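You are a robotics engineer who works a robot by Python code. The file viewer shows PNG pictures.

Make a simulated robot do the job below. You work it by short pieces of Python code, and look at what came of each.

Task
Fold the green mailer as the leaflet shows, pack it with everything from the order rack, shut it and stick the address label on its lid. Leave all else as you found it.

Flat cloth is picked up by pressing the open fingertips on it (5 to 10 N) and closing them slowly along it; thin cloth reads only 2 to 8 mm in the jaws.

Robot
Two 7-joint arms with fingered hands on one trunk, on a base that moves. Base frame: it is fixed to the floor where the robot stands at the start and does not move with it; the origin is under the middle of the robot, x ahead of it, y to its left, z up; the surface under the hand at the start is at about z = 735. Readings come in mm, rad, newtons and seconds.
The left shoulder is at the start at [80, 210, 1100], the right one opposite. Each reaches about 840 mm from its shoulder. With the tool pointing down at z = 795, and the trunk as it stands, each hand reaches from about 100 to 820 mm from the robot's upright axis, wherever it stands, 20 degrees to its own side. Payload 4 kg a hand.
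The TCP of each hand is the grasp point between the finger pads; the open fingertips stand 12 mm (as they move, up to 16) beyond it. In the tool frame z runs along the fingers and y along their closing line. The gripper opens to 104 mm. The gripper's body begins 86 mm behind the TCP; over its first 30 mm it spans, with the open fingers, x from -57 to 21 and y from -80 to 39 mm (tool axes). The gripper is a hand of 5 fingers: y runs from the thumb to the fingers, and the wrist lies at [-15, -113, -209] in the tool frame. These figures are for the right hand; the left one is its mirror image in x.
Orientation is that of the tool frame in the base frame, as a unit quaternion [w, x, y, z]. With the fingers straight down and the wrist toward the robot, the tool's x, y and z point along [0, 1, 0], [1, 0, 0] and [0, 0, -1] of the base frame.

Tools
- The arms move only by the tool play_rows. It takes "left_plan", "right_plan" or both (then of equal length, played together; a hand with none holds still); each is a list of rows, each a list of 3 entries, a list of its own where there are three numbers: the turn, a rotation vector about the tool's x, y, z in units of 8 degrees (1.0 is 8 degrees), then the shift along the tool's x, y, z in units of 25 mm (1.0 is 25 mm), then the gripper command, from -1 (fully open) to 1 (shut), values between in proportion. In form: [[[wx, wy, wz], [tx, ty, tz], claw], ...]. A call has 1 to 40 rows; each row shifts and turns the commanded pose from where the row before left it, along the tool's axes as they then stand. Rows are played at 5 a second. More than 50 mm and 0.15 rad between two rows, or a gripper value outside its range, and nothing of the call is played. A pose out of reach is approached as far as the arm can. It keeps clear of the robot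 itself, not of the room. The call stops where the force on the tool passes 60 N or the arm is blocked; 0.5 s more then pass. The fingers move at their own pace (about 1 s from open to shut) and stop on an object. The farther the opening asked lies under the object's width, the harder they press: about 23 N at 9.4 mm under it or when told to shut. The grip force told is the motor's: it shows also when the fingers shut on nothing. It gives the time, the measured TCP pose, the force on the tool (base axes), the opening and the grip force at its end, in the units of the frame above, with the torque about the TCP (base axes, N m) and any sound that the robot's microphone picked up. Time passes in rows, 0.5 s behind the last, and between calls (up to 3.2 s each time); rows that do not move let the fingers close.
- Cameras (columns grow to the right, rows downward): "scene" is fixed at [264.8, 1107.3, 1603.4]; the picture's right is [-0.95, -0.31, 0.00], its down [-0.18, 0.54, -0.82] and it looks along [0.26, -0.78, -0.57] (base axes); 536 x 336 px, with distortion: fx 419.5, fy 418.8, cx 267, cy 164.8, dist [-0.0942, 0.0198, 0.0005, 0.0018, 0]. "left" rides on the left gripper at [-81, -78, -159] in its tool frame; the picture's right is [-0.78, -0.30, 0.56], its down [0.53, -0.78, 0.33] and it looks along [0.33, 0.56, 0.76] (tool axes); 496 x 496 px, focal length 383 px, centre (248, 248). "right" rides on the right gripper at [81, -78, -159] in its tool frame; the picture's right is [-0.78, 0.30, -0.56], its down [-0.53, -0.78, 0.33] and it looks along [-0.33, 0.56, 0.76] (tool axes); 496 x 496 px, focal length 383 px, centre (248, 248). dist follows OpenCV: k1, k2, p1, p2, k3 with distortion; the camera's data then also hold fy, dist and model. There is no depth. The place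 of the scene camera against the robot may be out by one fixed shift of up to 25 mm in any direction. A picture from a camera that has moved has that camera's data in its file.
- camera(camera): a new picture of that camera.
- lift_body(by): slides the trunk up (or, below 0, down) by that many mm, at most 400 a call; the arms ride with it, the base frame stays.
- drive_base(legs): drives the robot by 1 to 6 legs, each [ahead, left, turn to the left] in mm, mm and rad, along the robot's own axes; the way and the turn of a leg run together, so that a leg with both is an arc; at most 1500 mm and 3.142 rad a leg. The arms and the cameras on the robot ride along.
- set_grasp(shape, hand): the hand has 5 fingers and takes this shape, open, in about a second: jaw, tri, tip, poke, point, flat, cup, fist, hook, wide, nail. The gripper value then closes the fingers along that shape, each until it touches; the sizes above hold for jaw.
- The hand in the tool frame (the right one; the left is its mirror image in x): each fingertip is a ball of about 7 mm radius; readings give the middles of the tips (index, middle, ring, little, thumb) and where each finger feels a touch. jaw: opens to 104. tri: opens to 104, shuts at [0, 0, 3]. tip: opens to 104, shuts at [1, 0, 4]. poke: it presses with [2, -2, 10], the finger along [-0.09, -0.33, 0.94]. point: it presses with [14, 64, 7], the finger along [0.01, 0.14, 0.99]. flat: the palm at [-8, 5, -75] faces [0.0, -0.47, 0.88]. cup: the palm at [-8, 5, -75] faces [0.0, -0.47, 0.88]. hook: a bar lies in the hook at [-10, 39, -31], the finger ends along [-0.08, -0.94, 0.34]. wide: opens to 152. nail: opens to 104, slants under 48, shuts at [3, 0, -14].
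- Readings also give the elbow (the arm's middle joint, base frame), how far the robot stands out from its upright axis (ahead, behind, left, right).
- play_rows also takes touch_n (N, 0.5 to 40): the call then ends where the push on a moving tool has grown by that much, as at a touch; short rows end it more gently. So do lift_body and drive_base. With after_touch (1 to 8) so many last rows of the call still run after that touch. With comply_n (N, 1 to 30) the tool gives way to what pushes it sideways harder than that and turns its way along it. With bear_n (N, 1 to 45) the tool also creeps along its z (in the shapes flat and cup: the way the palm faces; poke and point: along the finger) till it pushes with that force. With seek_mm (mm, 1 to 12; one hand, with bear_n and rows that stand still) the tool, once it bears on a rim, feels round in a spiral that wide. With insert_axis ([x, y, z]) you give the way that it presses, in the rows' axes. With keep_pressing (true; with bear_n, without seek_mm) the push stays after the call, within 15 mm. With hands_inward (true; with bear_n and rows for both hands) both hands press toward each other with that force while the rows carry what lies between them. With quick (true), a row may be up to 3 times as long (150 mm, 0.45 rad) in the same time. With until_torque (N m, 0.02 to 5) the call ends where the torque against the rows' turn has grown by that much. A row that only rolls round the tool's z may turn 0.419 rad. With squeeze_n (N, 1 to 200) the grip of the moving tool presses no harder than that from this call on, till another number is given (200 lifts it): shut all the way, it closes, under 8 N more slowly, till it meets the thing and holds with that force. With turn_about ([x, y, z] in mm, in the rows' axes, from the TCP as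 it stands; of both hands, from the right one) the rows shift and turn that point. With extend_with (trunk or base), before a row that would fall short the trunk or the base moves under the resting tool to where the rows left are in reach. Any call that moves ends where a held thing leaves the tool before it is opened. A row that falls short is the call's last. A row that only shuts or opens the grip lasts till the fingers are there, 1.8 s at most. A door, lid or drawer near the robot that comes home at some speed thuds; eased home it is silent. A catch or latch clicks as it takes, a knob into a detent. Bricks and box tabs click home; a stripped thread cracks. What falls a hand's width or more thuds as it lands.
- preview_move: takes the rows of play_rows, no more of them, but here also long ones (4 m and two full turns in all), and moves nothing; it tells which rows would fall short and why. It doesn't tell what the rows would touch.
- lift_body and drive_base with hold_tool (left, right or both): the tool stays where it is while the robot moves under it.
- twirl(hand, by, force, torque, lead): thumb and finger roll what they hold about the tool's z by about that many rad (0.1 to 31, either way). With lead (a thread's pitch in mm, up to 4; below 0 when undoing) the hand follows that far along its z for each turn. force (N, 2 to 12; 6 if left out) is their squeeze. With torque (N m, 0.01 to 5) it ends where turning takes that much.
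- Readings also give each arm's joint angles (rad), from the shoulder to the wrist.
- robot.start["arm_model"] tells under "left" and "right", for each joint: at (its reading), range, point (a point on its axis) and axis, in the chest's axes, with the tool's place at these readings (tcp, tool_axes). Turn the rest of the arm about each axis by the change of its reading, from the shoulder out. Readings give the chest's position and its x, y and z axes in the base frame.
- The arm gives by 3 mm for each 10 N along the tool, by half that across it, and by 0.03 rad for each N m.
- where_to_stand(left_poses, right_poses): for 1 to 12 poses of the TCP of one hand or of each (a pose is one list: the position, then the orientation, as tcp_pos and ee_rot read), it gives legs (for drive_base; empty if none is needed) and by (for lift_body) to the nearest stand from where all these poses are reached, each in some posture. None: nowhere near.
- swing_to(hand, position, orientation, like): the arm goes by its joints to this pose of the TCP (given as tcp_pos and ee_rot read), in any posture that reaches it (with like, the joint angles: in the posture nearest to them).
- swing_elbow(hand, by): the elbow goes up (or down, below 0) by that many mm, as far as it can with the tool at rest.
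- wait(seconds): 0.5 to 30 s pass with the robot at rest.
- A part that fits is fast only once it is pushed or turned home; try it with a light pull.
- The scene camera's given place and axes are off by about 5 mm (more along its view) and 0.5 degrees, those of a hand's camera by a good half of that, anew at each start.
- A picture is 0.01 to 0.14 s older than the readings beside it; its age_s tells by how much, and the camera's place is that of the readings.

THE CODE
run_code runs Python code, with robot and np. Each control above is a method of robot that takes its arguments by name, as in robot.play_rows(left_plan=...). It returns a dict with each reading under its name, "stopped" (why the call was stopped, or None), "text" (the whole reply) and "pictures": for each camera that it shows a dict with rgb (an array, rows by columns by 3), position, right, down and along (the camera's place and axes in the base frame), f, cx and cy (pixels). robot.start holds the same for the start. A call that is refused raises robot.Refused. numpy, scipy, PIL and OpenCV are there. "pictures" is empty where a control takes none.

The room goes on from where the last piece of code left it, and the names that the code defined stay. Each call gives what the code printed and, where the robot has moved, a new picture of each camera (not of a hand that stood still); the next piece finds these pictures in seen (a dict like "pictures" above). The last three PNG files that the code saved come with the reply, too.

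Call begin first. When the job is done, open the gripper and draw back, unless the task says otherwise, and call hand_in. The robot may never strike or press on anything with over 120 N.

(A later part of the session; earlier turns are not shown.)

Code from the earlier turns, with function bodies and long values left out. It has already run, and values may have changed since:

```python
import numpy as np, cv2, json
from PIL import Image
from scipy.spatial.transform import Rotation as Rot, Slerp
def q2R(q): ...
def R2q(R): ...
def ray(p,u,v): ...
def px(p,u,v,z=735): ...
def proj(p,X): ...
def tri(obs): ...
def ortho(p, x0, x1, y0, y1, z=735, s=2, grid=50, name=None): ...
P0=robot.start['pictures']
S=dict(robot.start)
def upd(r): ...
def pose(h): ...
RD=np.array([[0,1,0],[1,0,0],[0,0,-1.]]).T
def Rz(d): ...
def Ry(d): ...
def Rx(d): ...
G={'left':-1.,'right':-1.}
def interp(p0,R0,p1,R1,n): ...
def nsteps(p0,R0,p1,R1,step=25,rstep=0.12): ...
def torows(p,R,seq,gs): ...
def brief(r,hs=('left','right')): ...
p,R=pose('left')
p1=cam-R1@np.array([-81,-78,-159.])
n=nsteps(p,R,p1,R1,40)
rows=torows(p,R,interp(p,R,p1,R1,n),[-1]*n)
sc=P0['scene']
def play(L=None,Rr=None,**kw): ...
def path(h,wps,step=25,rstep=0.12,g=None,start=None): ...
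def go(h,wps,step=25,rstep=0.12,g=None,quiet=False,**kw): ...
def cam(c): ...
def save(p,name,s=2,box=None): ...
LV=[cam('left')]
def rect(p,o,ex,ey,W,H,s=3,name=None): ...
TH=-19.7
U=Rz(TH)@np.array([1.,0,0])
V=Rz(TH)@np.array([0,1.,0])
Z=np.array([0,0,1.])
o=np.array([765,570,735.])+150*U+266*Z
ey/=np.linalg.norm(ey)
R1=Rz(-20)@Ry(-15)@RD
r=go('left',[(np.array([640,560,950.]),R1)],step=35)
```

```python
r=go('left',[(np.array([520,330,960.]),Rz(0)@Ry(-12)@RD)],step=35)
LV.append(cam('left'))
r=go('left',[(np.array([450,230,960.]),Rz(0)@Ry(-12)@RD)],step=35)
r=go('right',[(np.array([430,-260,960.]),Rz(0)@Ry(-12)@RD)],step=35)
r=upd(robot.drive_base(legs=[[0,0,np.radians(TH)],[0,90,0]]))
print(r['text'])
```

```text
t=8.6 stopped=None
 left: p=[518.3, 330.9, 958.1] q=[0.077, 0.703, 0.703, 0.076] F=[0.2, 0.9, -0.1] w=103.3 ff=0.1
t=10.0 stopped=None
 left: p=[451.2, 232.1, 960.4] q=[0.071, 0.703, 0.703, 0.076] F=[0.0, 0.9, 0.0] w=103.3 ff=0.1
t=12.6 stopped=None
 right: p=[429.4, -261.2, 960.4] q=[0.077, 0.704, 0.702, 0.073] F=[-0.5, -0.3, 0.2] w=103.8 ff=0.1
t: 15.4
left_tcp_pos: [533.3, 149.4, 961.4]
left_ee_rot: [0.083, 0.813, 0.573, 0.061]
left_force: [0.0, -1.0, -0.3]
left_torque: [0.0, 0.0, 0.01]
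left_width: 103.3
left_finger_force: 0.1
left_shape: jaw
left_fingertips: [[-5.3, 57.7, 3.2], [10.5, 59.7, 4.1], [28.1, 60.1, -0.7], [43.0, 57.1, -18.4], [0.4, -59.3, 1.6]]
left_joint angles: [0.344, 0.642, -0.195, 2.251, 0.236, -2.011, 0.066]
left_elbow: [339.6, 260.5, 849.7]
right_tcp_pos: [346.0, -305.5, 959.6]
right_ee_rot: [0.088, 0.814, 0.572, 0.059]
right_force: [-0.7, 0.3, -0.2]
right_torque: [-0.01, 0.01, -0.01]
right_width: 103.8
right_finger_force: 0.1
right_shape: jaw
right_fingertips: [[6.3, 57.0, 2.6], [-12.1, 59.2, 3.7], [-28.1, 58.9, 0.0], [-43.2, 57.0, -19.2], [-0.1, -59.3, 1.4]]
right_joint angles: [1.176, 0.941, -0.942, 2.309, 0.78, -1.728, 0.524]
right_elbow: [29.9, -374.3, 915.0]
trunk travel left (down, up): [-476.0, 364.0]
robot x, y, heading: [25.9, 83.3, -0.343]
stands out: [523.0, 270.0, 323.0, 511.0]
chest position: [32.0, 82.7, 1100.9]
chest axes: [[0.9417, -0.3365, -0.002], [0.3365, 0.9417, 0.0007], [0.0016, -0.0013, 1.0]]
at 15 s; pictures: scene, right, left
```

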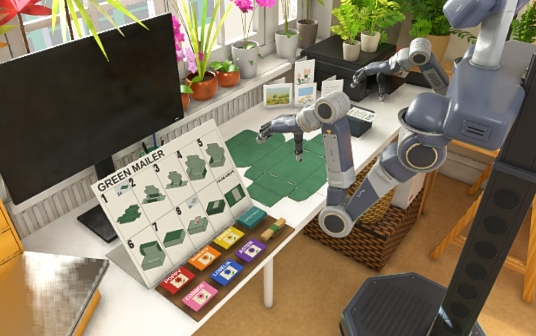

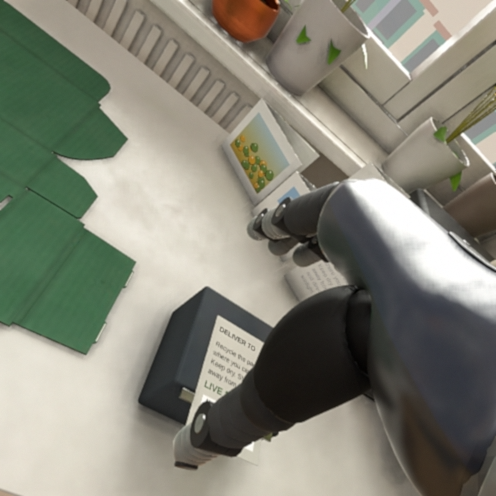

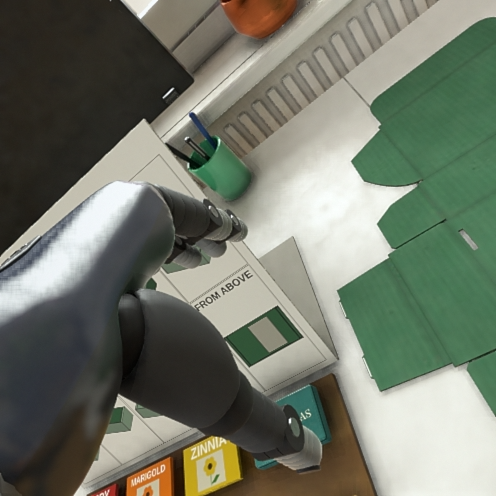

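```python
RW=Rz(TH); OW=RW@np.array([0,95.,0])
def toW(p): return RW.T@(np.array(p,float)-OW)
def toB(p): return RW@np.array(p,float)+OW
def pose(h): return toW(S[h+'_tcp_pos']),RW.T@q2R(S[h+'_ee_rot'])
def camW(p):
    q=dict(p);q['position']=toW(p['position'])
    for k in('right','down','along'):q[k]=RW.T@np.array(p[k])
    return q
def cam(c): return camW(robot.camera(camera=c)['pictures'][c])
def force(h): return RW.T@np.array(S[h+'_force'])
def tips(h):
    p,R=pose(h);return p+np.array(S[h+'_fingertips'])@R.T
np.set_printoptions(precision=1,suppress=True,linewidth=150)
def brief(r,hs=('left','right')):
    o=f"t={r.get('t')} stopped={r.get('stopped')}"
    for h in hs:
        p,R=pose(h)
        o+=f"\n {h}: p={p} z={np.round(R[:,2],2).tolist()} y={np.round(R[:,1],2).tolist()} F={force(h)} w={S[h+'_width']} ff={S[h+'_finger_force']} elbow={toW(S[h+'_elbow'])} j={np.round(S[h+'_joint angles'],2).tolist()}"
    known=('tcp_pos','ee_rot','_force','_torque','_width','_shape','_fingertips','joint angles','_elbow','trunk travel','robot x','stands out','chest ','joints allow')
    for l in r['text'].split('\n'):
        k=l.split(':')[0]
        if k!='t' and not any(a in k for a in known): o+='\n  >> '+l
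    print(o)
def both(Lw,Rw,step=25,rstep=0.12,gl=None,gr=None,quiet=False,**kw):
    # equal number of waypoints, synchronous
    pl,Rl=pose('left');pr,Rr_=pose('right');sl=[];sr=[];gL=[];gR=[]
    a,A,b,B=pl,Rl,pr,Rr_;g1=G['left'] if gl is None else gl;g2=G['right'] if gr is None else gr
    for wl,wr in zip(Lw,Rw):
        a1=a if wl is None else np.array(wl[0],float);A1=A if wl is None or len(wl)<2 or wl[1] is None else wl[1]
        b1=b if wr is None else np.array(wr[0],float);B1=B if wr is None or len(wr)<2 or wr[1] is None else wr[1]
        if wl is not None and len(wl)>2 and wl[2] is not None:g1=wl[2]
        if wr is not None and len(wr)>2 and wr[2] is not None:g2=wr[2]
        n=max(nsteps(a,A,a1,A1,step,rstep),nsteps(b,B,b1,B1,step,rstep))
        sl+=interp(a,A,a1,A1,n);sr+=interp(b,B,b1,B1,n);gL+=[g1]*n;gR+=[g2]*n;a,A,b,B=a1,A1,b1,B1
    L=torows(pl,Rl,sl,gL);Rr=torows(pr,Rr_,sr,gR)
    for i in range(0,len(L),40):
        r=play(L[i:i+40],Rr[i:i+40],**kw)
        if r['stopped']:break
    if not quiet:brief(r)
    return r
BV=[cam('left'),cam('right'),camW(P0['left']),camW(P0['right'])]
r=both([([520,130,930],Rz(-20)@RD)],[([520,-130,930],Rz(20)@RD)])
BV+=[cam('left'),cam('right')]
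ortho(BV[4],350,880,-280,280,s=2.4,name='a.png');ortho(BV[5],350,880,-280,280,s=2.4,name='b.png')
```

```text
t=17.2 stopped=None
 left: p=[521.2 130.7 928.4] z=[0.0, 0.0, -1.0] y=[0.94, -0.34, 0.0] F=[-0.6  0.4 -0.2] w=103.3 ff=0.1 elbow=[278.9 239.5 878. ] j=[0.16, 0.8, -0.28, 1.82, 0.36, -1.91, -0.0]
 right: p=[ 519.5 -129.8  930.9] z=[-0.0, -0.0, -1.0] y=[0.94, 0.34, -0.0] F=[-0.8 -0.6  0.3] w=103.8 ff=0.0 elbow=[ 285.  -387.3  966.6] j=[0.63, 1.13, -1.0, 1.81, 0.86, -1.62, 0.46]
at 17 s; pictures: scene, right, left, a.png, b.png
```

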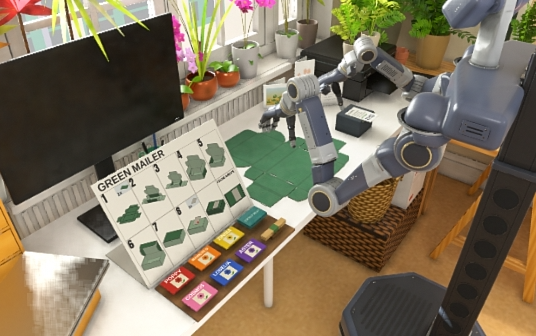

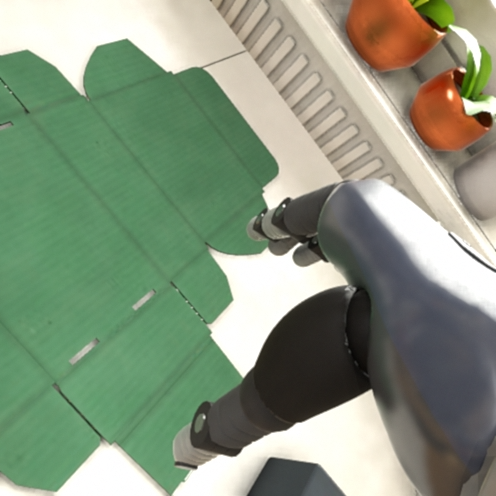

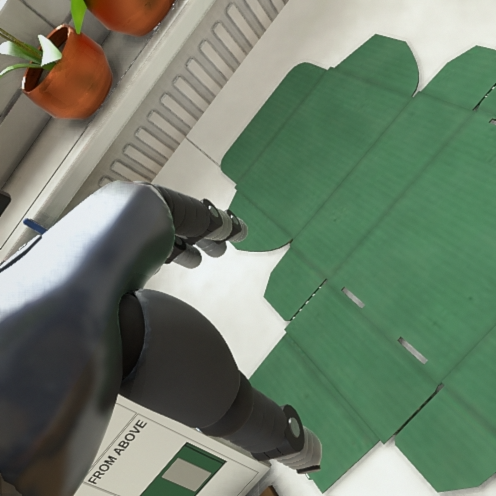

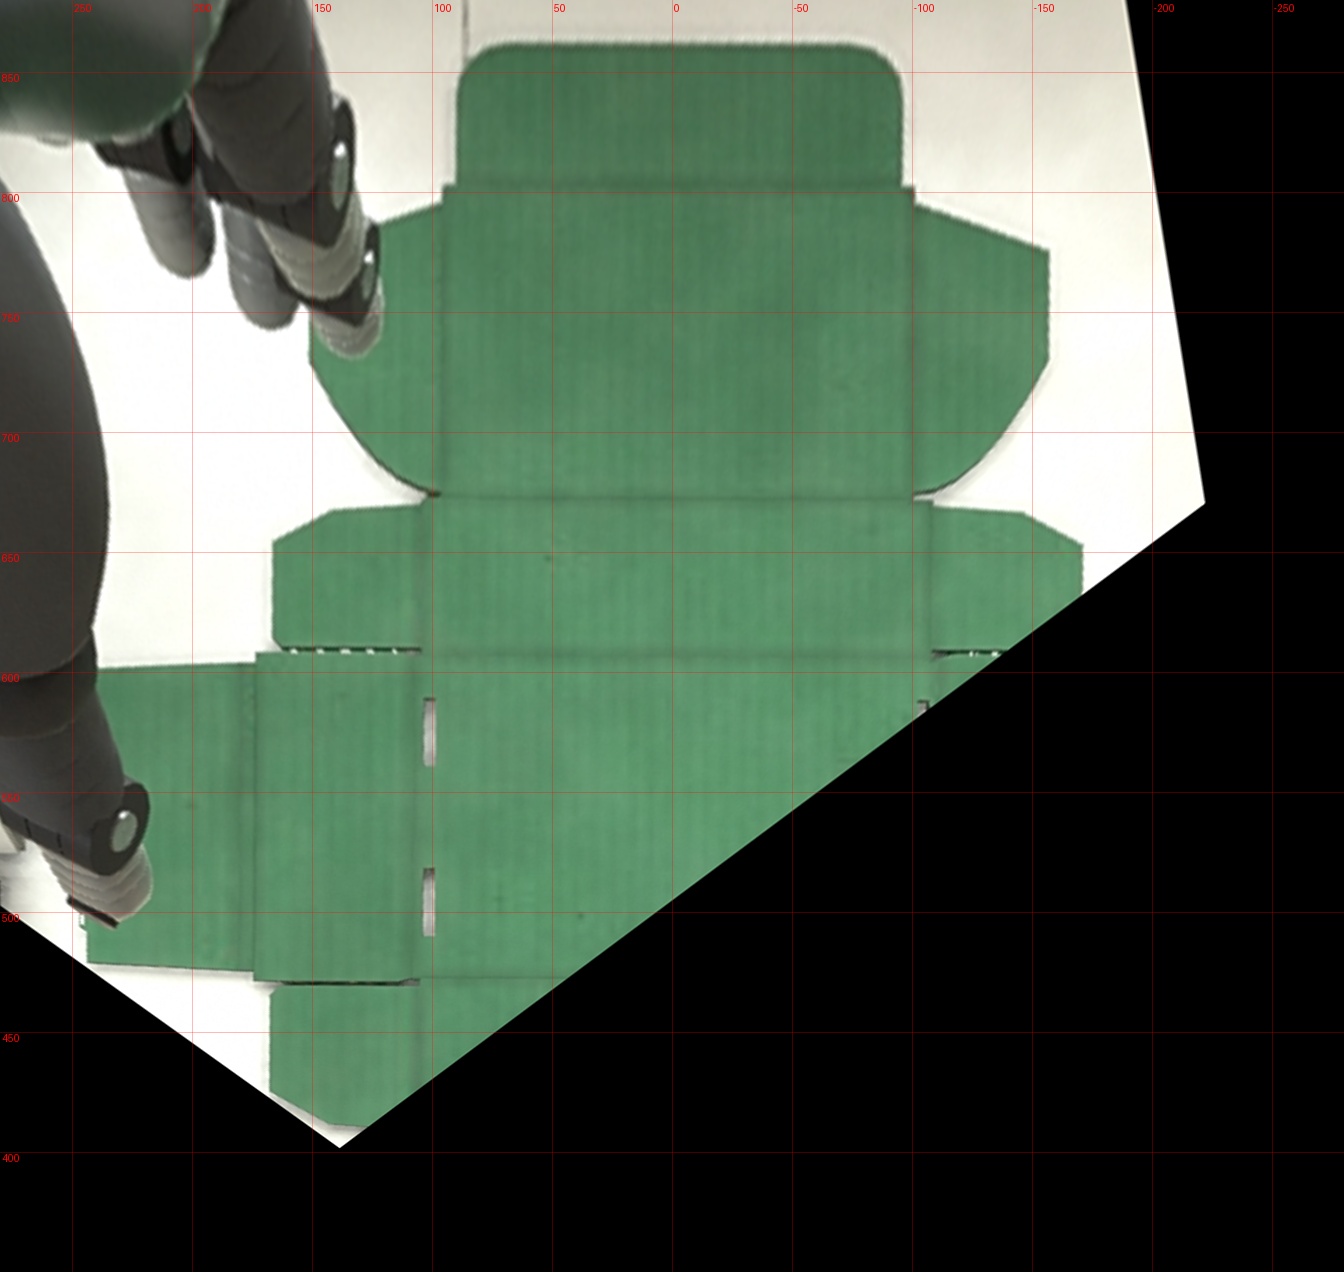

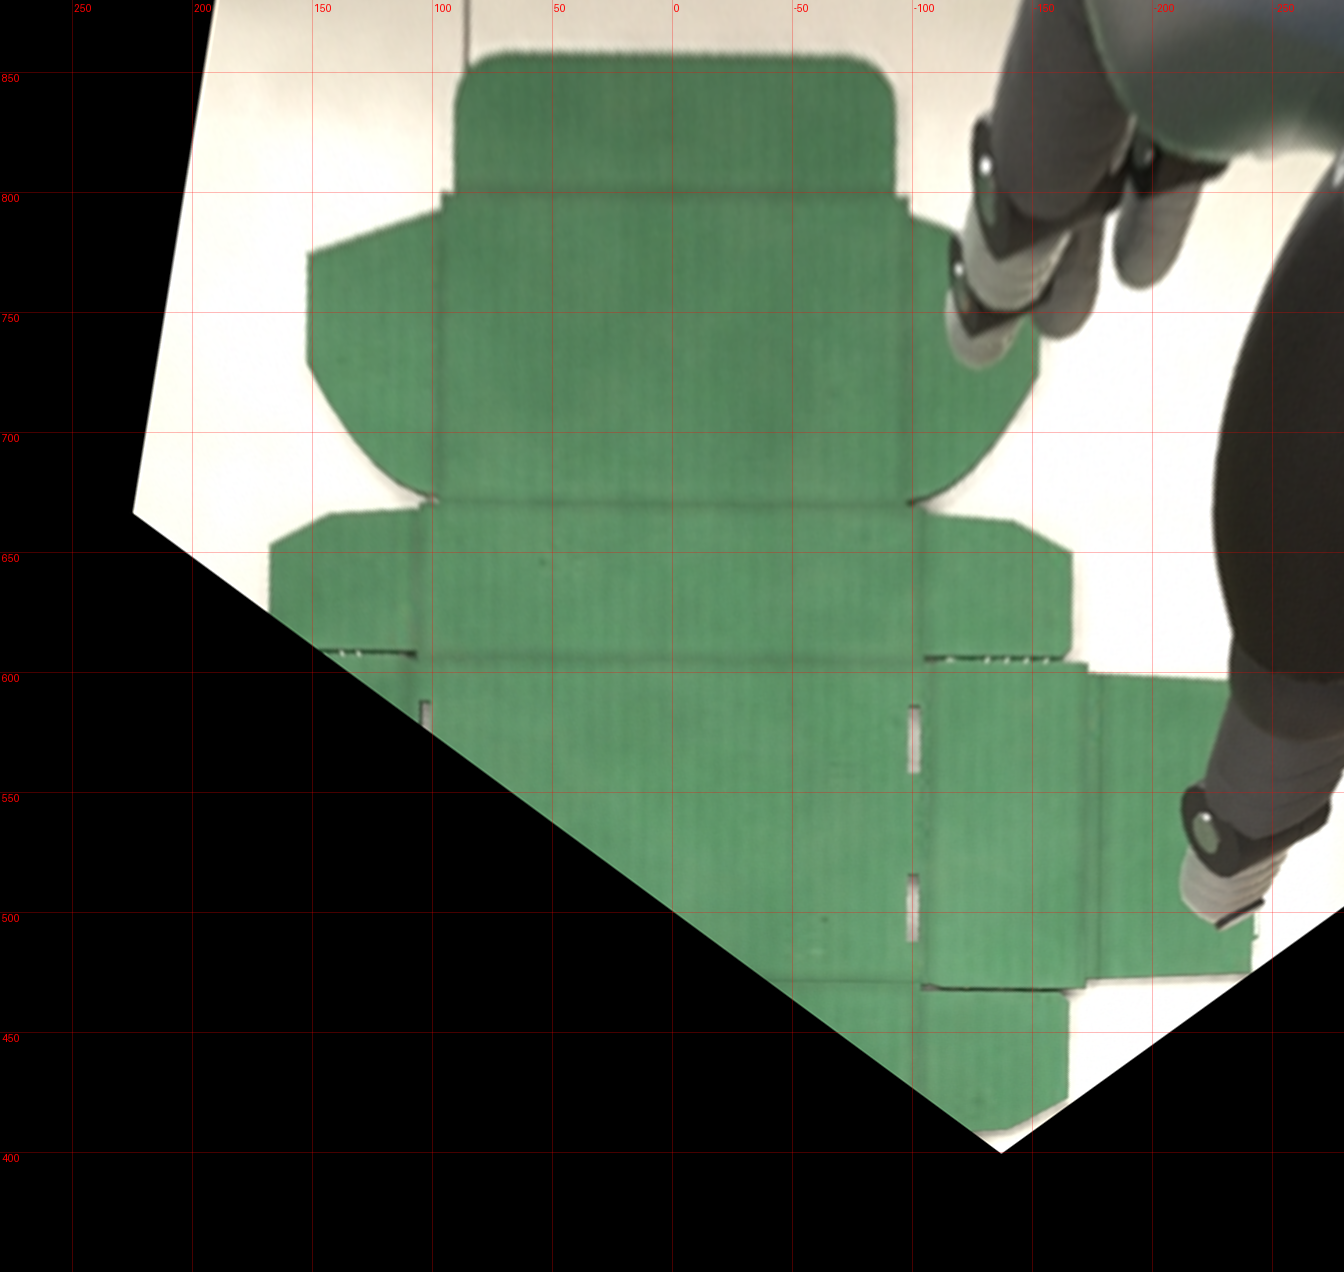

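```python
CAMOFF={'left':np.array([-81,-78,-159.]),'right':np.array([81,-78,-159.])}
r=both([([500,130,930],Rz(-65)@Ry(-35)@RD)],[([560,-90,900],Rz(0)@Ry(-10)@RD)])
def shape(h,s):
    r=upd(robot.set_grasp(shape=s,hand=h));G[h]=-1.;return r
def grip(h,g,n=1,**kw):
    rows=[[[0,0,0],[0,0,0],float(g)]]*n
    return play(rows,None,**kw) if h=='left' else play(None,rows,**kw)
ims=[]
for s in['jaw','nail','poke','point','flat','hook']:
    r=shape('right',s);print(s,S['right_fingertips'],S['right_width']);ims.append(cam('left')['rgb'])
Image.fromarray(np.vstack([np.hstack(ims[:3]),np.hstack(ims[3:])])).save('a.png')
```

```text
t=20.2 stopped=None
 left: p=[499.9 129.1 931.1] z=[0.24, -0.52, -0.82] y=[0.35, -0.74, 0.58] F=[-0.8  0.7  0.4] w=103.3 ff=0.1 elbow=[211.8 249.9 834.1] j=[0.34, 0.55, 0.01, 1.7, 1.27, -1.7, -0.9]
 right: p=[560.9 -89.9 900.3] z=[0.18, -0.0, -0.98] y=[0.98, -0.0, 0.18] F=[-0.5 -0.6  0. ] w=103.8 ff=0.0 elbow=[ 301.1 -347.2  944.7] j=[0.46, 1.05, -1.15, 1.78, 0.38, -1.57, 0.92]
jaw [[6.3, 57.0, 2.6], [-12.1, 59.2, 3.7], [-28.1, 58.9, 0.0], [-43.2, 57.0, -19.2], [-0.1, -59.3, 1.4]] 103.8
nail [[1.2, 58.6, 2.7], [-9.1, -2.9, -45.3], [-25.0, -7.4, -52.4], [-37.5, -8.5, -57.1], [-0.1, -59.3, 1.4]] 103.1
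poke [[1.1, 5.6, 3.6], [-9.1, -2.9, -45.3], [-25.2, -6.2, -52.3], [-37.9, -8.9, -55.2], [11.5, -0.1, -38.0]] 0.1
point [[15.4, 67.3, -2.5], [-9.5, -8.6, -52.0], [-24.9, -10.4, -56.6], [-37.9, -11.1, -60.3], [17.9, 34.7, -26.8]] 0.1
flat [[11.6, 93.2, -20.7], [-10.6, 103.6, -14.7], [-31.8, 89.7, -15.2], [-55.8, 66.0, -28.2], [40.9, 56.9, -47.4]] 96.1
hook [[8.0, 35.9, -14.2], [-10.8, 40.7, -6.4], [-29.4, 34.6, -12.6], [-47.6, 24.7, -27.7], [48.2, 51.4, -43.2]] 40.0
at 27 s; pictures: scene, right, left, a.png
```

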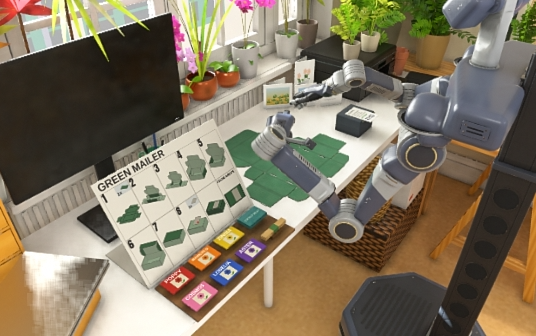

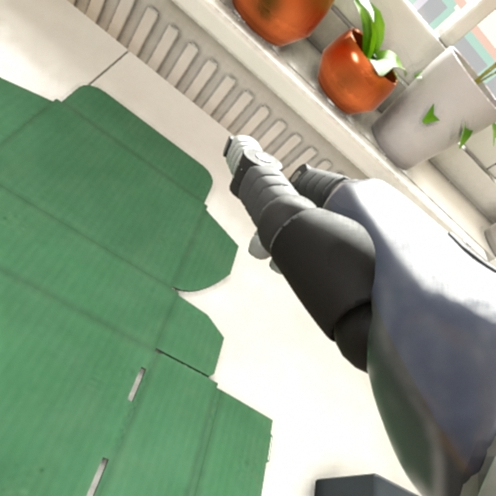

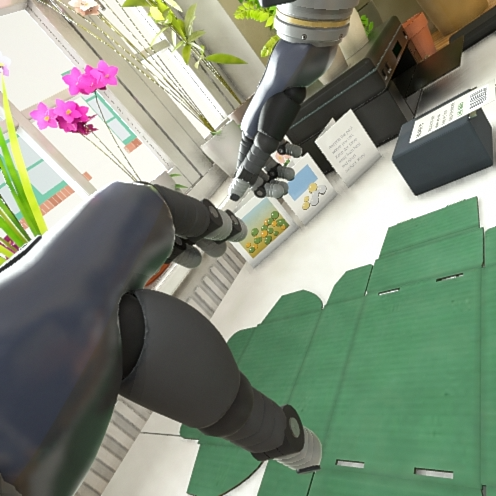

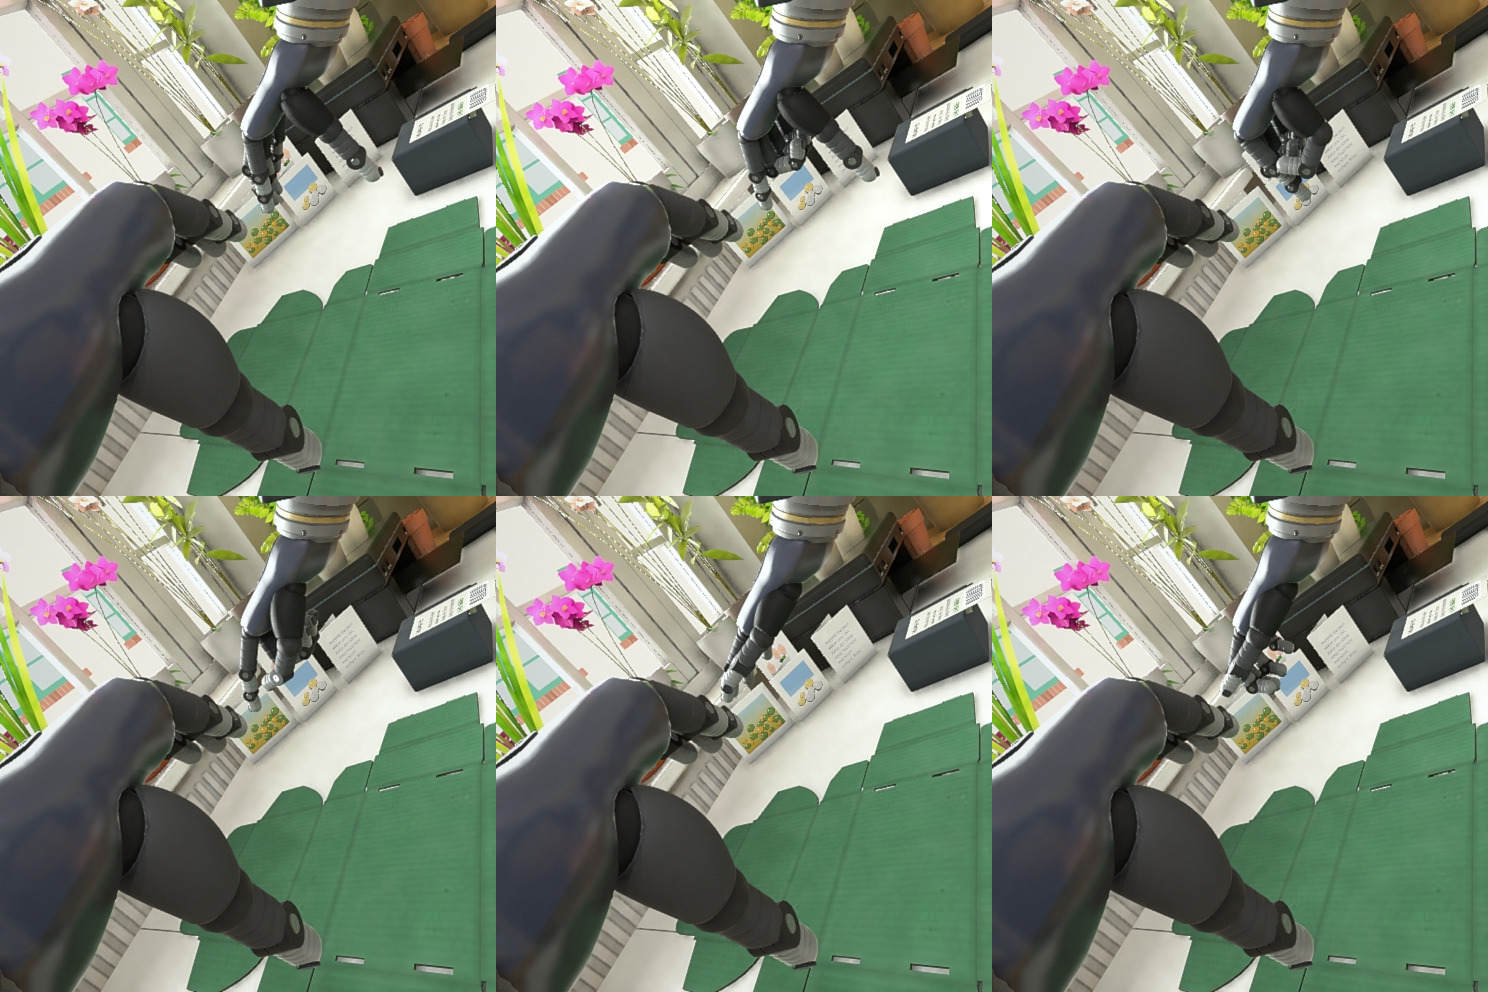

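```python
shape('right','nail');shape('left','fist')
c=cam('left');print(c['position'],c['along'],px(c,370,230,900))
r=both([([520,110,900],Rz(-65)@Ry(-40)@RD)],[([500,-20,900],Rz(0)@Ry(0)@RD)])
ims=[];NT={}
for g in[-1,-.5,0,.4,.7,1]:
    grip('right',g,3);print(g,S['right_fingertips'],S['right_width']);c=cam('left');NT[g]=(c,pose('right'),S['right_fingertips'])
    p,R=pose('right')
    ims.append(rect(c,p+R@np.array([0,80,-110]),-R[:,1],R[:,2],160,135,3))
Image.fromarray(np.vstack([np.hstack(ims[:3]),np.hstack(ims[3:])])).save('a.png')
```

```text
[ 361.   235.5 1016.6] [ 0.7 -0.7 -0.3] [474.1  30.7 900. ]
t=31.6 stopped=None
 left: p=[518.1 109.8 901.2] z=[0.26, -0.58, -0.77] y=[0.33, -0.7, 0.64] F=[ 0.1  0.6 -0.3] w=95.9 ff=0.0 elbow=[200.6 239.7 827.2] j=[0.3, 0.48, 0.01, 1.6, 1.3, -1.58, -1.04]
 right: p=[499.1 -19.5 901.2] z=[-0.0, 0.0, -1.0] y=[1.0, -0.0, -0.0] F=[-0.  -0.2 -0.1] w=97.5 ff=0.2 elbow=[ 334.  -292.7  957. ] j=[0.22, 1.11, -1.09, 1.75, 0.49, -1.82, 1.06]
-1 [[0.6, 58.5, 1.8], [-8.9, -2.9, -45.8], [-25.0, -8.2, -55.7], [-36.3, -7.9, -61.6], [-0.4, -59.0, 1.9]] 97.5
-0.5 [[-0.6, 45.1, 3.6], [-9.0, -2.6, -46.8], [-25.1, -7.1, -56.2], [-36.8, -7.6, -62.0], [-0.8, -46.3, 2.5]] 73.7
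0 [[0.6, 31.8, -11.3], [-9.6, -3.9, -48.6], [-25.0, -6.9, -55.1], [-35.7, -7.2, -62.6], [-0.1, -34.1, -12.1]] 52.0
0.4 [[1.7, 22.9, -14.6], [-9.3, -4.2, -47.1], [-25.0, -6.9, -55.1], [-35.7, -7.2, -62.6], [2.3, -24.3, -15.0]] 31.7
0.7 [[2.5, 15.0, -13.5], [-9.3, -4.2, -47.1], [-25.0, -6.9, -55.1], [-36.7, -7.7, -61.6], [1.8, -14.8, -14.7]] 15.9
1 [[4.6, 1.8, -14.3], [-7.9, -4.4, -54.8], [-25.4, -7.1, -61.8], [-35.2, -8.2, -68.0], [3.2, -7.2, -16.0]] 0.1
at 40 s; pictures: scene, right, left, a.png
```

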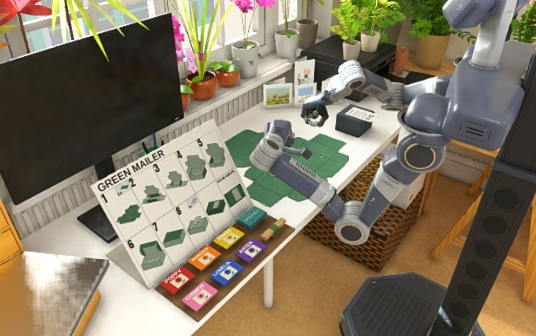

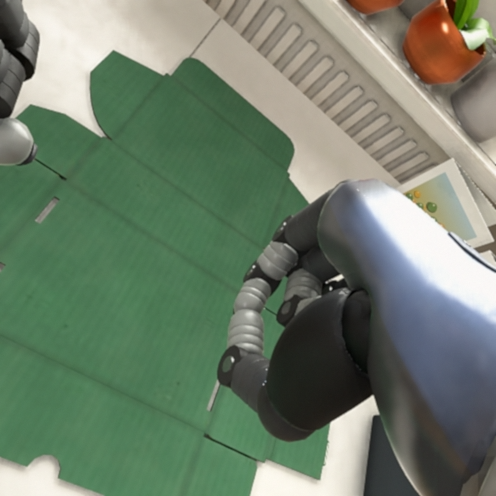

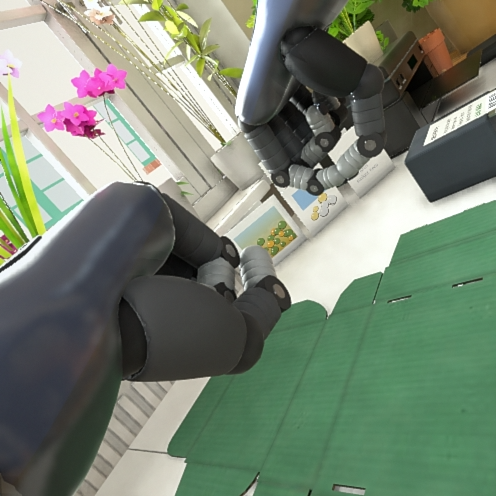

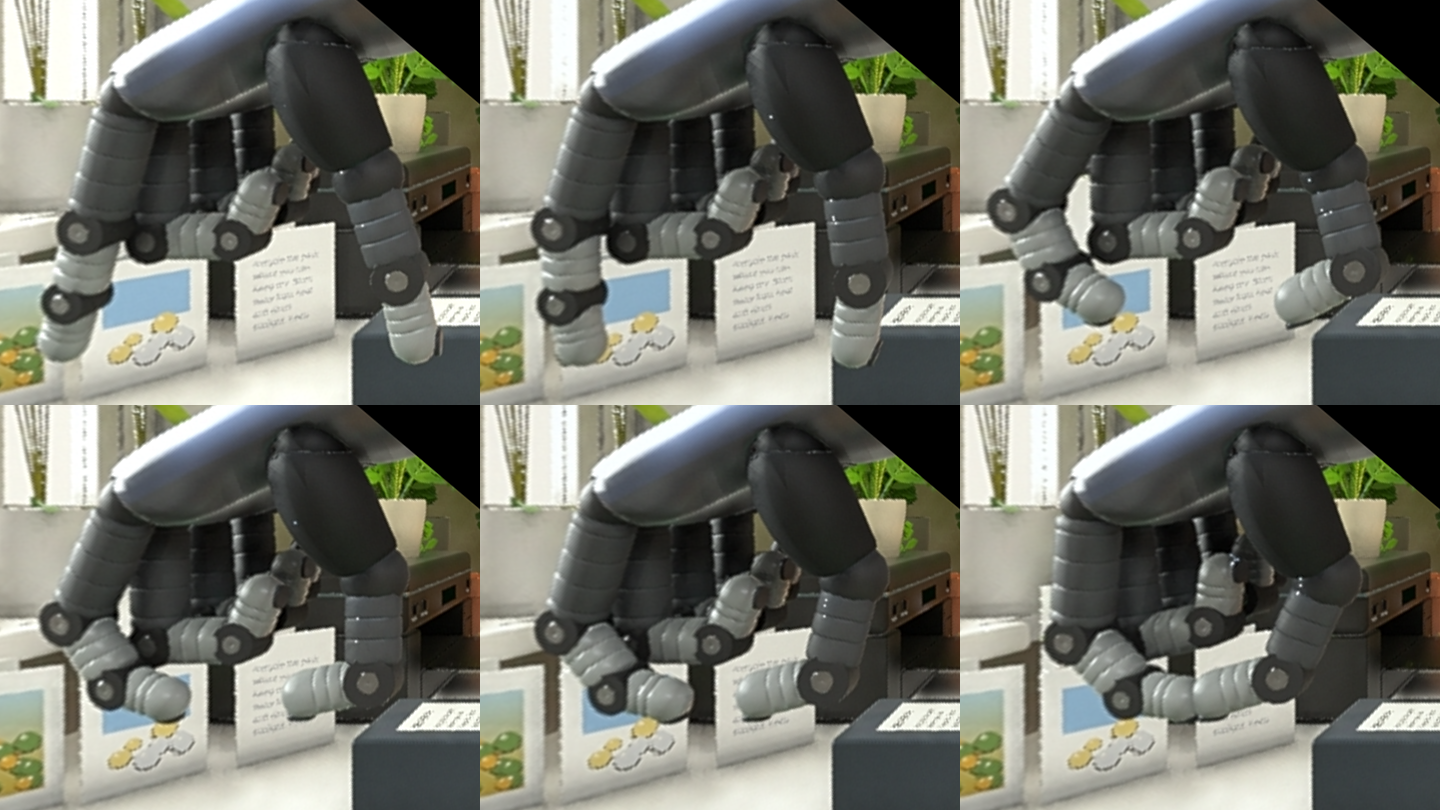

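```python
grip('right',0,3)
c=cam('left');print(c['position'],c['along'],c['right'])
r=both([None],[([490,75,905],Rz(0)@Ry(0)@RD)])
ims=[]
for g in[-.3,-.15,0,.15,.3,.5]:
    grip('right',g,3);print(g,S['right_fingertips'][0],S['right_fingertips'][4],S['right_width']);c=cam('left');NT[g]=(c,pose('right'),S['right_fingertips'])
    p,R=pose('right')
    im=rect(c,p+R@np.array([0,60,-60]),-R[:,1],R[:,2],130,80,5.5)
    for k in(0,4):
        t=S['right_fingertips'][k];cv2.circle(im,(int((60-t[1])*5.5),int((t[2]+60)*5.5)),int(7*5.5),(255,0,0),1)
    ims.append(im)
Image.fromarray(np.vstack([np.hstack(ims[:2]),np.hstack(ims[2:4]),np.hstack(ims[4:])])).save('a.png')
```

```text
[377.2 221.8 974.9] [ 0.7 -0.7 -0.2] [-0.7 -0.4 -0.6]
t=43.8 stopped=None
 left: p=[518.  110.  901.2] z=[0.26, -0.58, -0.77] y=[0.33, -0.7, 0.64] F=[0.4 0.7 0. ] w=95.9 ff=0.0 elbow=[200.6 239.7 827.2] j=[0.3, 0.48, 0.01, 1.6, 1.3, -1.58, -1.04]
 right: p=[490.7  73.4 903.9] z=[-0.0, 0.0, -1.0] y=[1.0, -0.0, -0.0] F=[0.4 0.1 0.4] w=52.7 ff=0.2 elbow=[ 355.5 -211.   976. ] j=[-0.08, 1.18, -1.08, 1.55, 0.46, -1.83, 1.19]
-0.3 [-0.5, 40.2, 0.7] [-0.9, -41.7, -0.1] 66.8
-0.15 [-0.3, 36.1, -5.3] [-0.1, -36.9, -5.8] 60.1
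0 [-0.3, 32.8, -10.9] [0.9, -32.8, -11.8] 51.6
0.15 [1.5, 28.7, -14.0] [0.7, -29.2, -14.2] 42.9
0.3 [2.2, 25.5, -13.7] [2.1, -26.6, -14.9] 36.0
0.5 [1.4, 19.7, -13.9] [3.5, -19.8, -15.3] 25.9
at 52 s; pictures: scene, right, a.png
```

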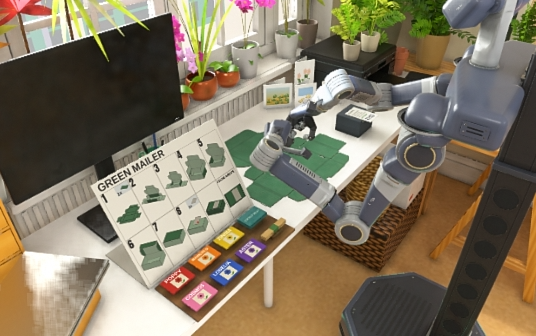

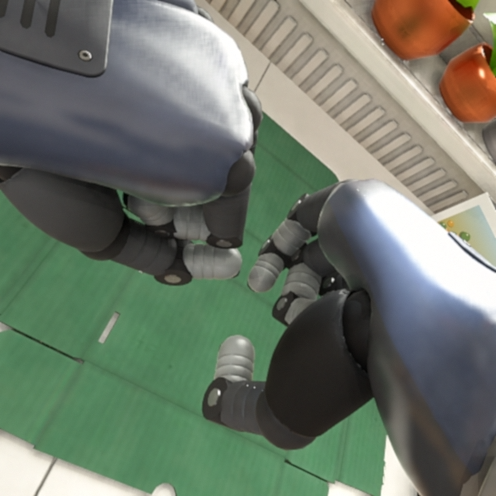

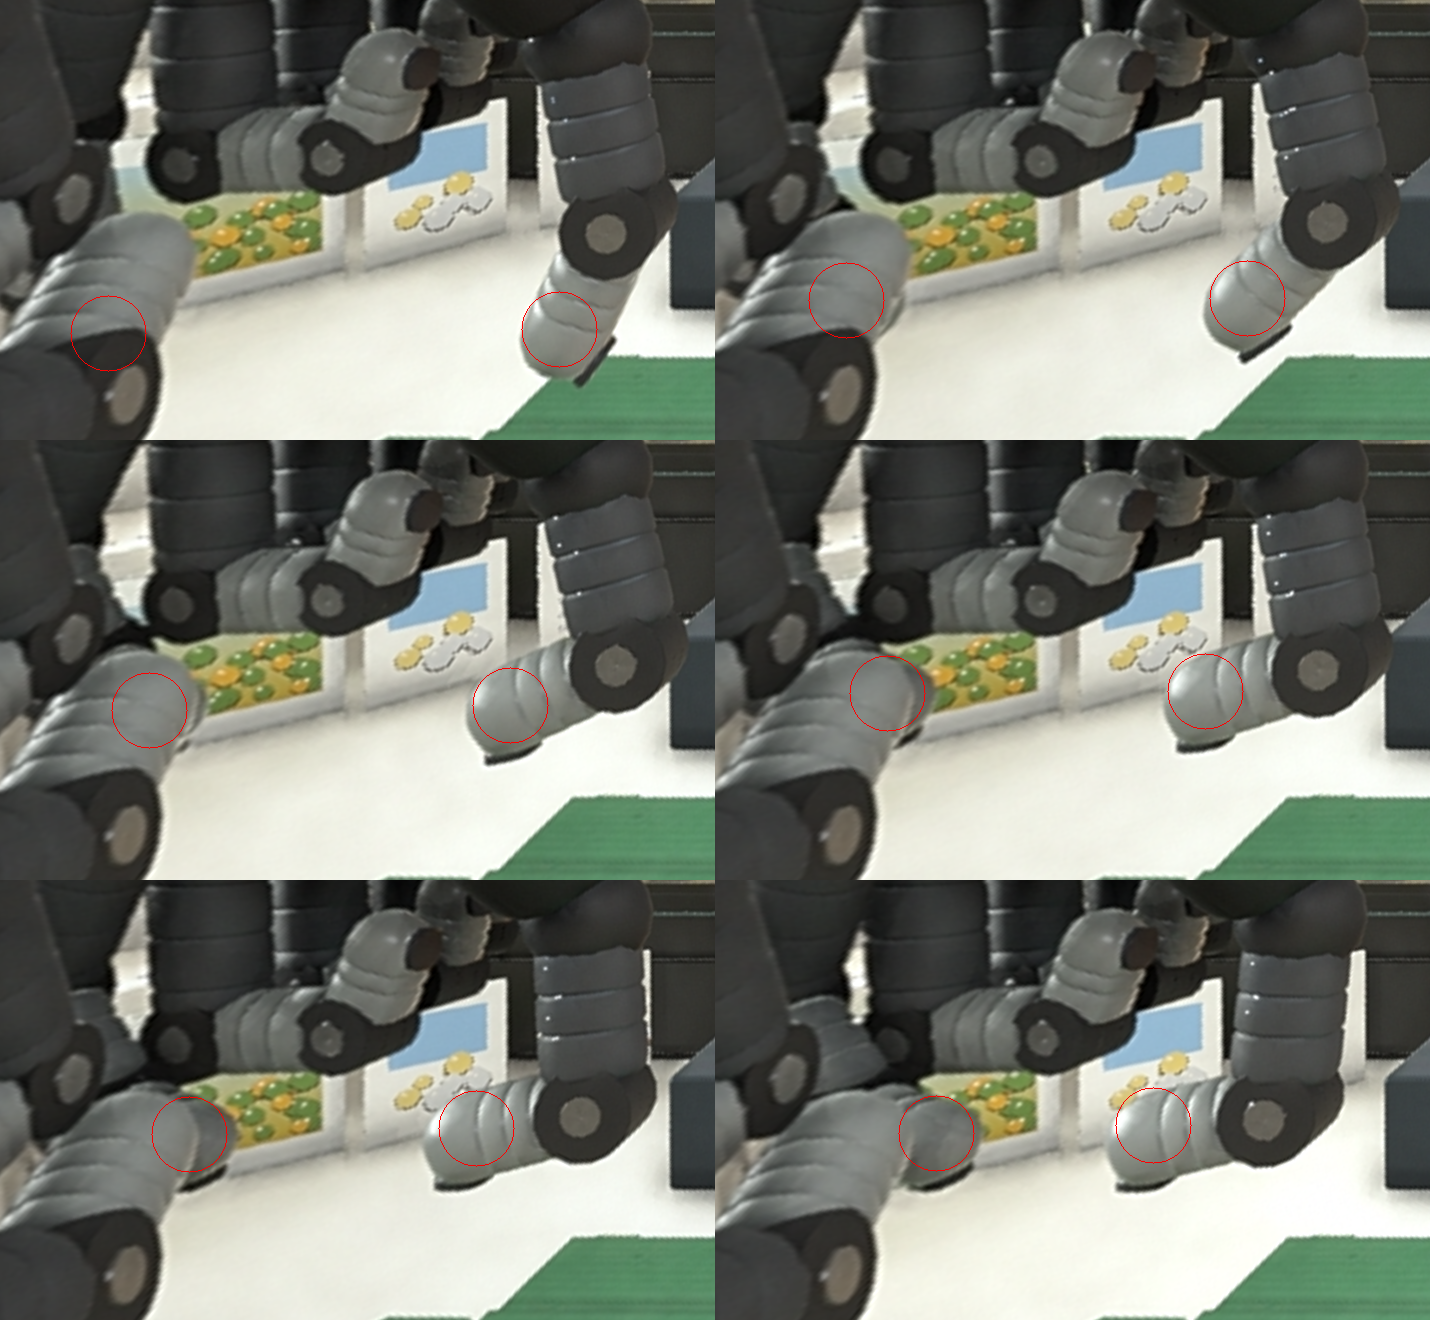

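```python
r=both([([520,140,910],Rz(-55)@Ry(-15)@RD)],[([470,-100,905],Ry(-30)@RD)])
shape('left','poke');grip('right',-0.3,2)
print(S['left_fingertips'],S['right_fingertips'])
RH=Rz(-55)@Ry(-15)@RD
PK={'left':np.array([-1.,5,3]),'right':np.array([1.,5,3])}
def at(X,R,pt): return (np.array(X,float)-R@np.array(pt,float),R)
r=both([at([555,65,765],RH,PK['left'])],[([430,-60,850],Ry(-33)@RD)])
r=go('left',[at([555,65,735],RH,PK['left'])],step=3,touch_n=3)
print(tips('left'))
```

```text
t=53.8 stopped=None
 left: p=[520.8 139.8 910.2] z=[0.15, -0.21, -0.97] y=[0.55, -0.79, 0.26] F=[-0.6 -0.1  0. ] w=95.9 ff=0.1 elbow=[240.5 261.7 854.4] j=[0.31, 0.67, -0.13, 1.71, 0.9, -1.75, -0.68]
 right: p=[470.9 -99.2 903. ] z=[0.5, 0.0, -0.86] y=[0.86, 0.01, 0.5] F=[ 0.2  0.3 -1. ] w=25.8 ff=0.1 elbow=[ 247.8 -400.8  932.1] j=[0.76, 0.97, -1.68, 2.25, -0.13, -1.57, 1.25]
[[-2.2, -0.2, 3.7], [9.3, -3.5, -46.3], [25.2, -7.3, -55.7], [37.4, -9.3, -62.3], [-5.7, -3.3, -41.1]] [[-0.4, 40.4, 1.0], [-8.9, -3.9, -48.5], [-24.5, -7.6, -55.4], [-35.8, -7.8, -62.0], [-1.2, -42.3, -0.1]]
t=59.1 stopped=None
 left: p=[551.2  69.6 763.6] z=[0.15, -0.21, -0.97] y=[0.55, -0.79, 0.26] F=[ 0.1 -0.2  0.5] w=0.0 ff=0.1 elbow=[188.5 225.2 822. ] j=[0.17, 0.45, -0.21, 1.46, 0.79, -1.31, -0.88]
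 right: p=[432.7 -57.9 851.3] z=[0.55, 0.0, -0.84] y=[0.84, -0.0, 0.55] F=[ 0.7  0.1 -0.7] w=67.0 ff=0.1 elbow=[ 249.  -365.8  902.8] j=[0.65, 0.82, -1.97, 2.18, -0.49, -1.67, 1.44]
t=61.5 stopped=stopped in row 9 (left hand): the force on the tool changed by as much as was asked; the commanded pose now lies on the row's line, as far along as the tool got
 left: p=[552.5  71.1 748.1] z=[0.15, -0.22, -0.96] y=[0.55, -0.79, 0.27] F=[-0.2  0.5  1.7] w=0.0 ff=0.1 elbow=[186.1 224.3 825.3] j=[0.17, 0.43, -0.2, 1.42, 0.81, -1.27, -0.94]
  >> left_touch: [[-4.9, 3.1, 10.2], -, -, -, -]
  >> stopped in row 9 (left hand): the force on the tool changed by as much as was asked; the commanded pose now lies on the row's line, as far along as the tool got
[[550.1  68.4 745.2]
 [551.1  89.3 791.8]
 [560.6 103.5 799.8]
 [568.5 113.5 805.6]
 [539.7  79.4 786.9]]
at 61 s; pictures: scene, right, left
```

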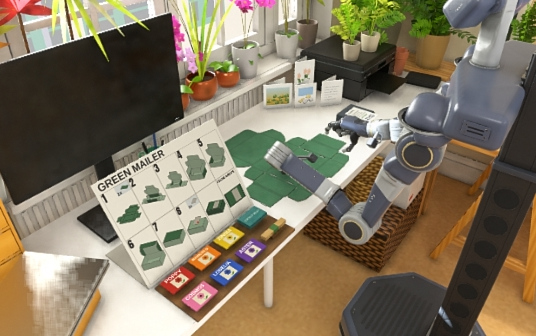

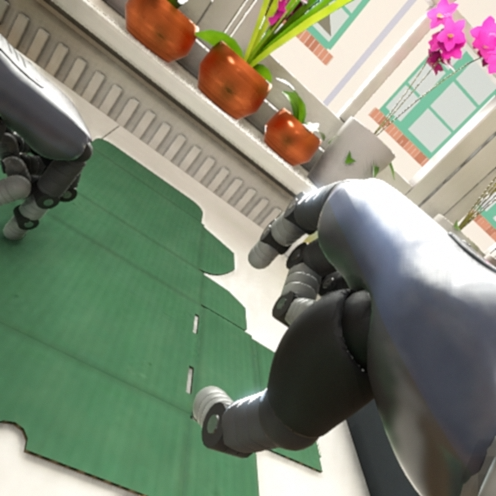

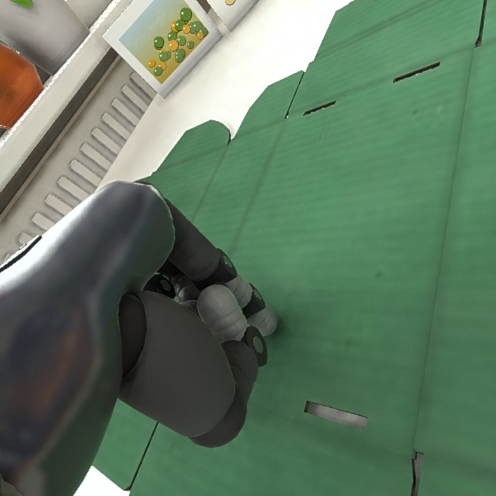

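```python
r=grip('left',G['left'],5,bear_n=10,keep_pressing=True);brief(r,('left',))
RN=Ry(-33)@RD
NL=np.array([-1,-45.,9.5])
r=go('right',[at([392,-45,755],RN,NL)],step=15)
r=go('right',[at([392,-45,728],RN,NL)],step=2,touch_n=2)
p,R=pose('right');print(p+R@NL,tips('right'))
save(cam('right'),'a.png',4,(120,330,330,496))
```

```text
t=62.8 stopped=None
 left: p=[552.2  70.9 747.8] z=[0.15, -0.22, -0.96] y=[0.55, -0.79, 0.27] F=[-2.3 -0.6  8.7] w=0.0 ff=0.1 elbow=[184.7 228.3 818.9] j=[0.17, 0.43, -0.2, 1.42, 0.82, -1.26, -0.95]
  >> left_mean force: [-1.36, 0.43, 8.36]
  >> left_still pressing with: 10
  >> left_touch: [[-4.0, 2.8, 11.2], -, -, -, -]
  >> right_mean force: [0.12, 0.17, 0.02]
t=65.0 stopped=None
 right: p=[424.4 -46.2 787.3] z=[0.55, 0.0, -0.84] y=[0.84, -0.0, 0.55] F=[ 0.4 -0.2  0.9] w=67.0 ff=0.0 elbow=[ 237.4 -358.5  887.3] j=[0.67, 0.74, -2.14, 2.01, -0.62, -1.6, 1.6]
  >> left_still pressing with: 10
  >> left_touch: [[-5.0, 2.6, 11.7], -, -, -, -]
t=68.2 stopped=stopped in row 13 (right hand): the force on the tool changed by as much as was asked; the commanded pose now lies on the row's line, as far along as the tool got
 right: p=[424.7 -41.4 767. ] z=[0.54, -0.0, -0.84] y=[0.84, -0.0, 0.54] F=[-0.2 -0.4 -0.5] w=67.0 ff=0.2 elbow=[ 236.4 -355.7  887.3] j=[0.66, 0.74, -2.16, 1.95, -0.63, -1.58, 1.65]
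  >> left_still pressing with: 10
  >> left_touch: [[-8.0, -7.9, 6.8], -, -, -, -]
  >> stopped in row 13 (right hand): the force on the tool changed by as much as was asked; the commanded pose now lies on the row's line, as far along as the tool got
[392.  -42.4 734.7] [[459.2 -41.8 788. ]
 [395.2 -50.2 805.7]
 [388.3 -65.7 809.6]
 [384.6 -77.  815. ]
 [389.  -42.6 744.2]]
at 68 s; pictures: scene, right, a.png
```

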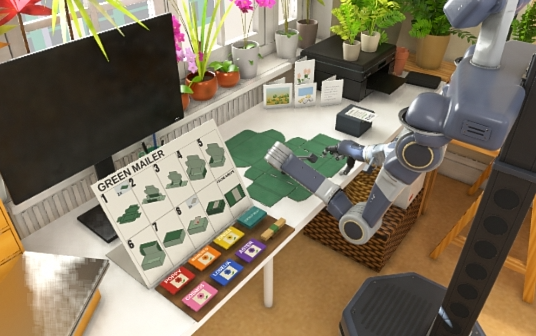

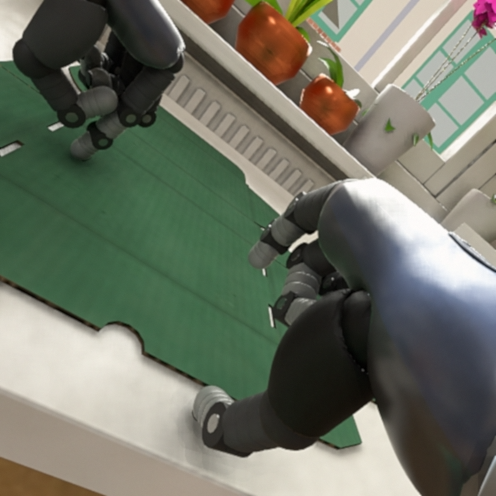

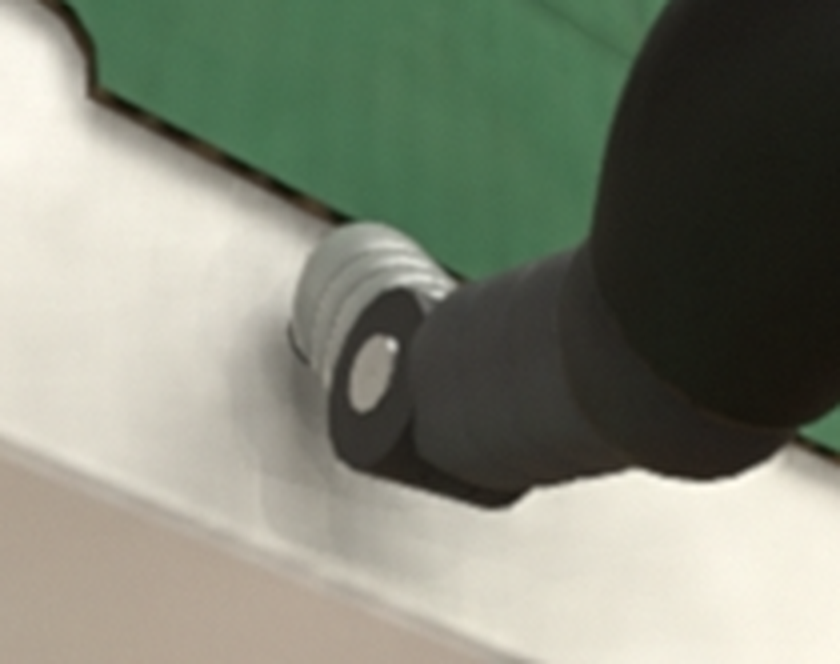

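```python
brief(r,('left',));print(S['left_fingertips'],tips('left')[0])
p,R=pose('right')
r=go('right',[(p+[0,0,-1.0],R),(p+[22,0,-1.0],R)],step=2,touch_n=5)
p,R=pose('right');print(p+R@NL,tips('right')[4])
save(cam('right'),'a.png',4,(120,330,330,496))
```

```text
t=68.2 stopped=stopped in row 13 (right hand): the force on the tool changed by as much as was asked; the commanded pose now lies on the row's line, as far along as the tool got
 left: p=[553.8  69.6 747.4] z=[0.15, -0.22, -0.96] y=[0.55, -0.79, 0.27] F=[ 1.6 -2.   8.3] w=0.0 ff=0.1 elbow=[185.6 226.7 820.6] j=[0.17, 0.43, -0.2, 1.41, 0.82, -1.26, -0.94]
  >> left_still pressing with: 10
  >> left_touch: [[-8.0, -7.9, 6.8], -, -, -, -]
  >> stopped in row 13 (right hand): the force on the tool changed by as much as was asked; the commanded pose now lies on the row's line, as far along as the tool got
[[-4.4, -8.3, -0.5], [9.3, -3.5, -46.3], [25.2, -7.3, -55.7], [37.4, -9.3, -62.3], [-5.7, -3.3, -41.1]] [545.6  73.8 745.6]
t=70.9 stopped=stopped in row 11 (right hand): the force on the tool changed by as much as was asked; the commanded pose now lies on the row's line, as far along as the tool got
 right: p=[440.  -42.7 766. ] z=[0.54, -0.0, -0.84] y=[0.84, 0.0, 0.54] F=[-0.1  0.6 -0.6] w=66.5 ff=0.3 elbow=[ 236.9 -358.3  887.6] j=[0.65, 0.74, -2.11, 1.92, -0.6, -1.53, 1.63]
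  >> left_still pressing with: 10
  >> left_touch: [[-6.7, -1.9, 8.3], -, -, -, -]
  >> right_touch: [-, -, -, -, [-5.2, -41.8, 7.4]]
  >> stopped in row 11 (right hand): the force on the tool changed by as much as was asked; the commanded pose now lies on the row's line, as far along as the tool got
[407.3 -43.8 733.7] [405.2 -43.6 744.6]
at 71 s; pictures: scene, right, a.png
```

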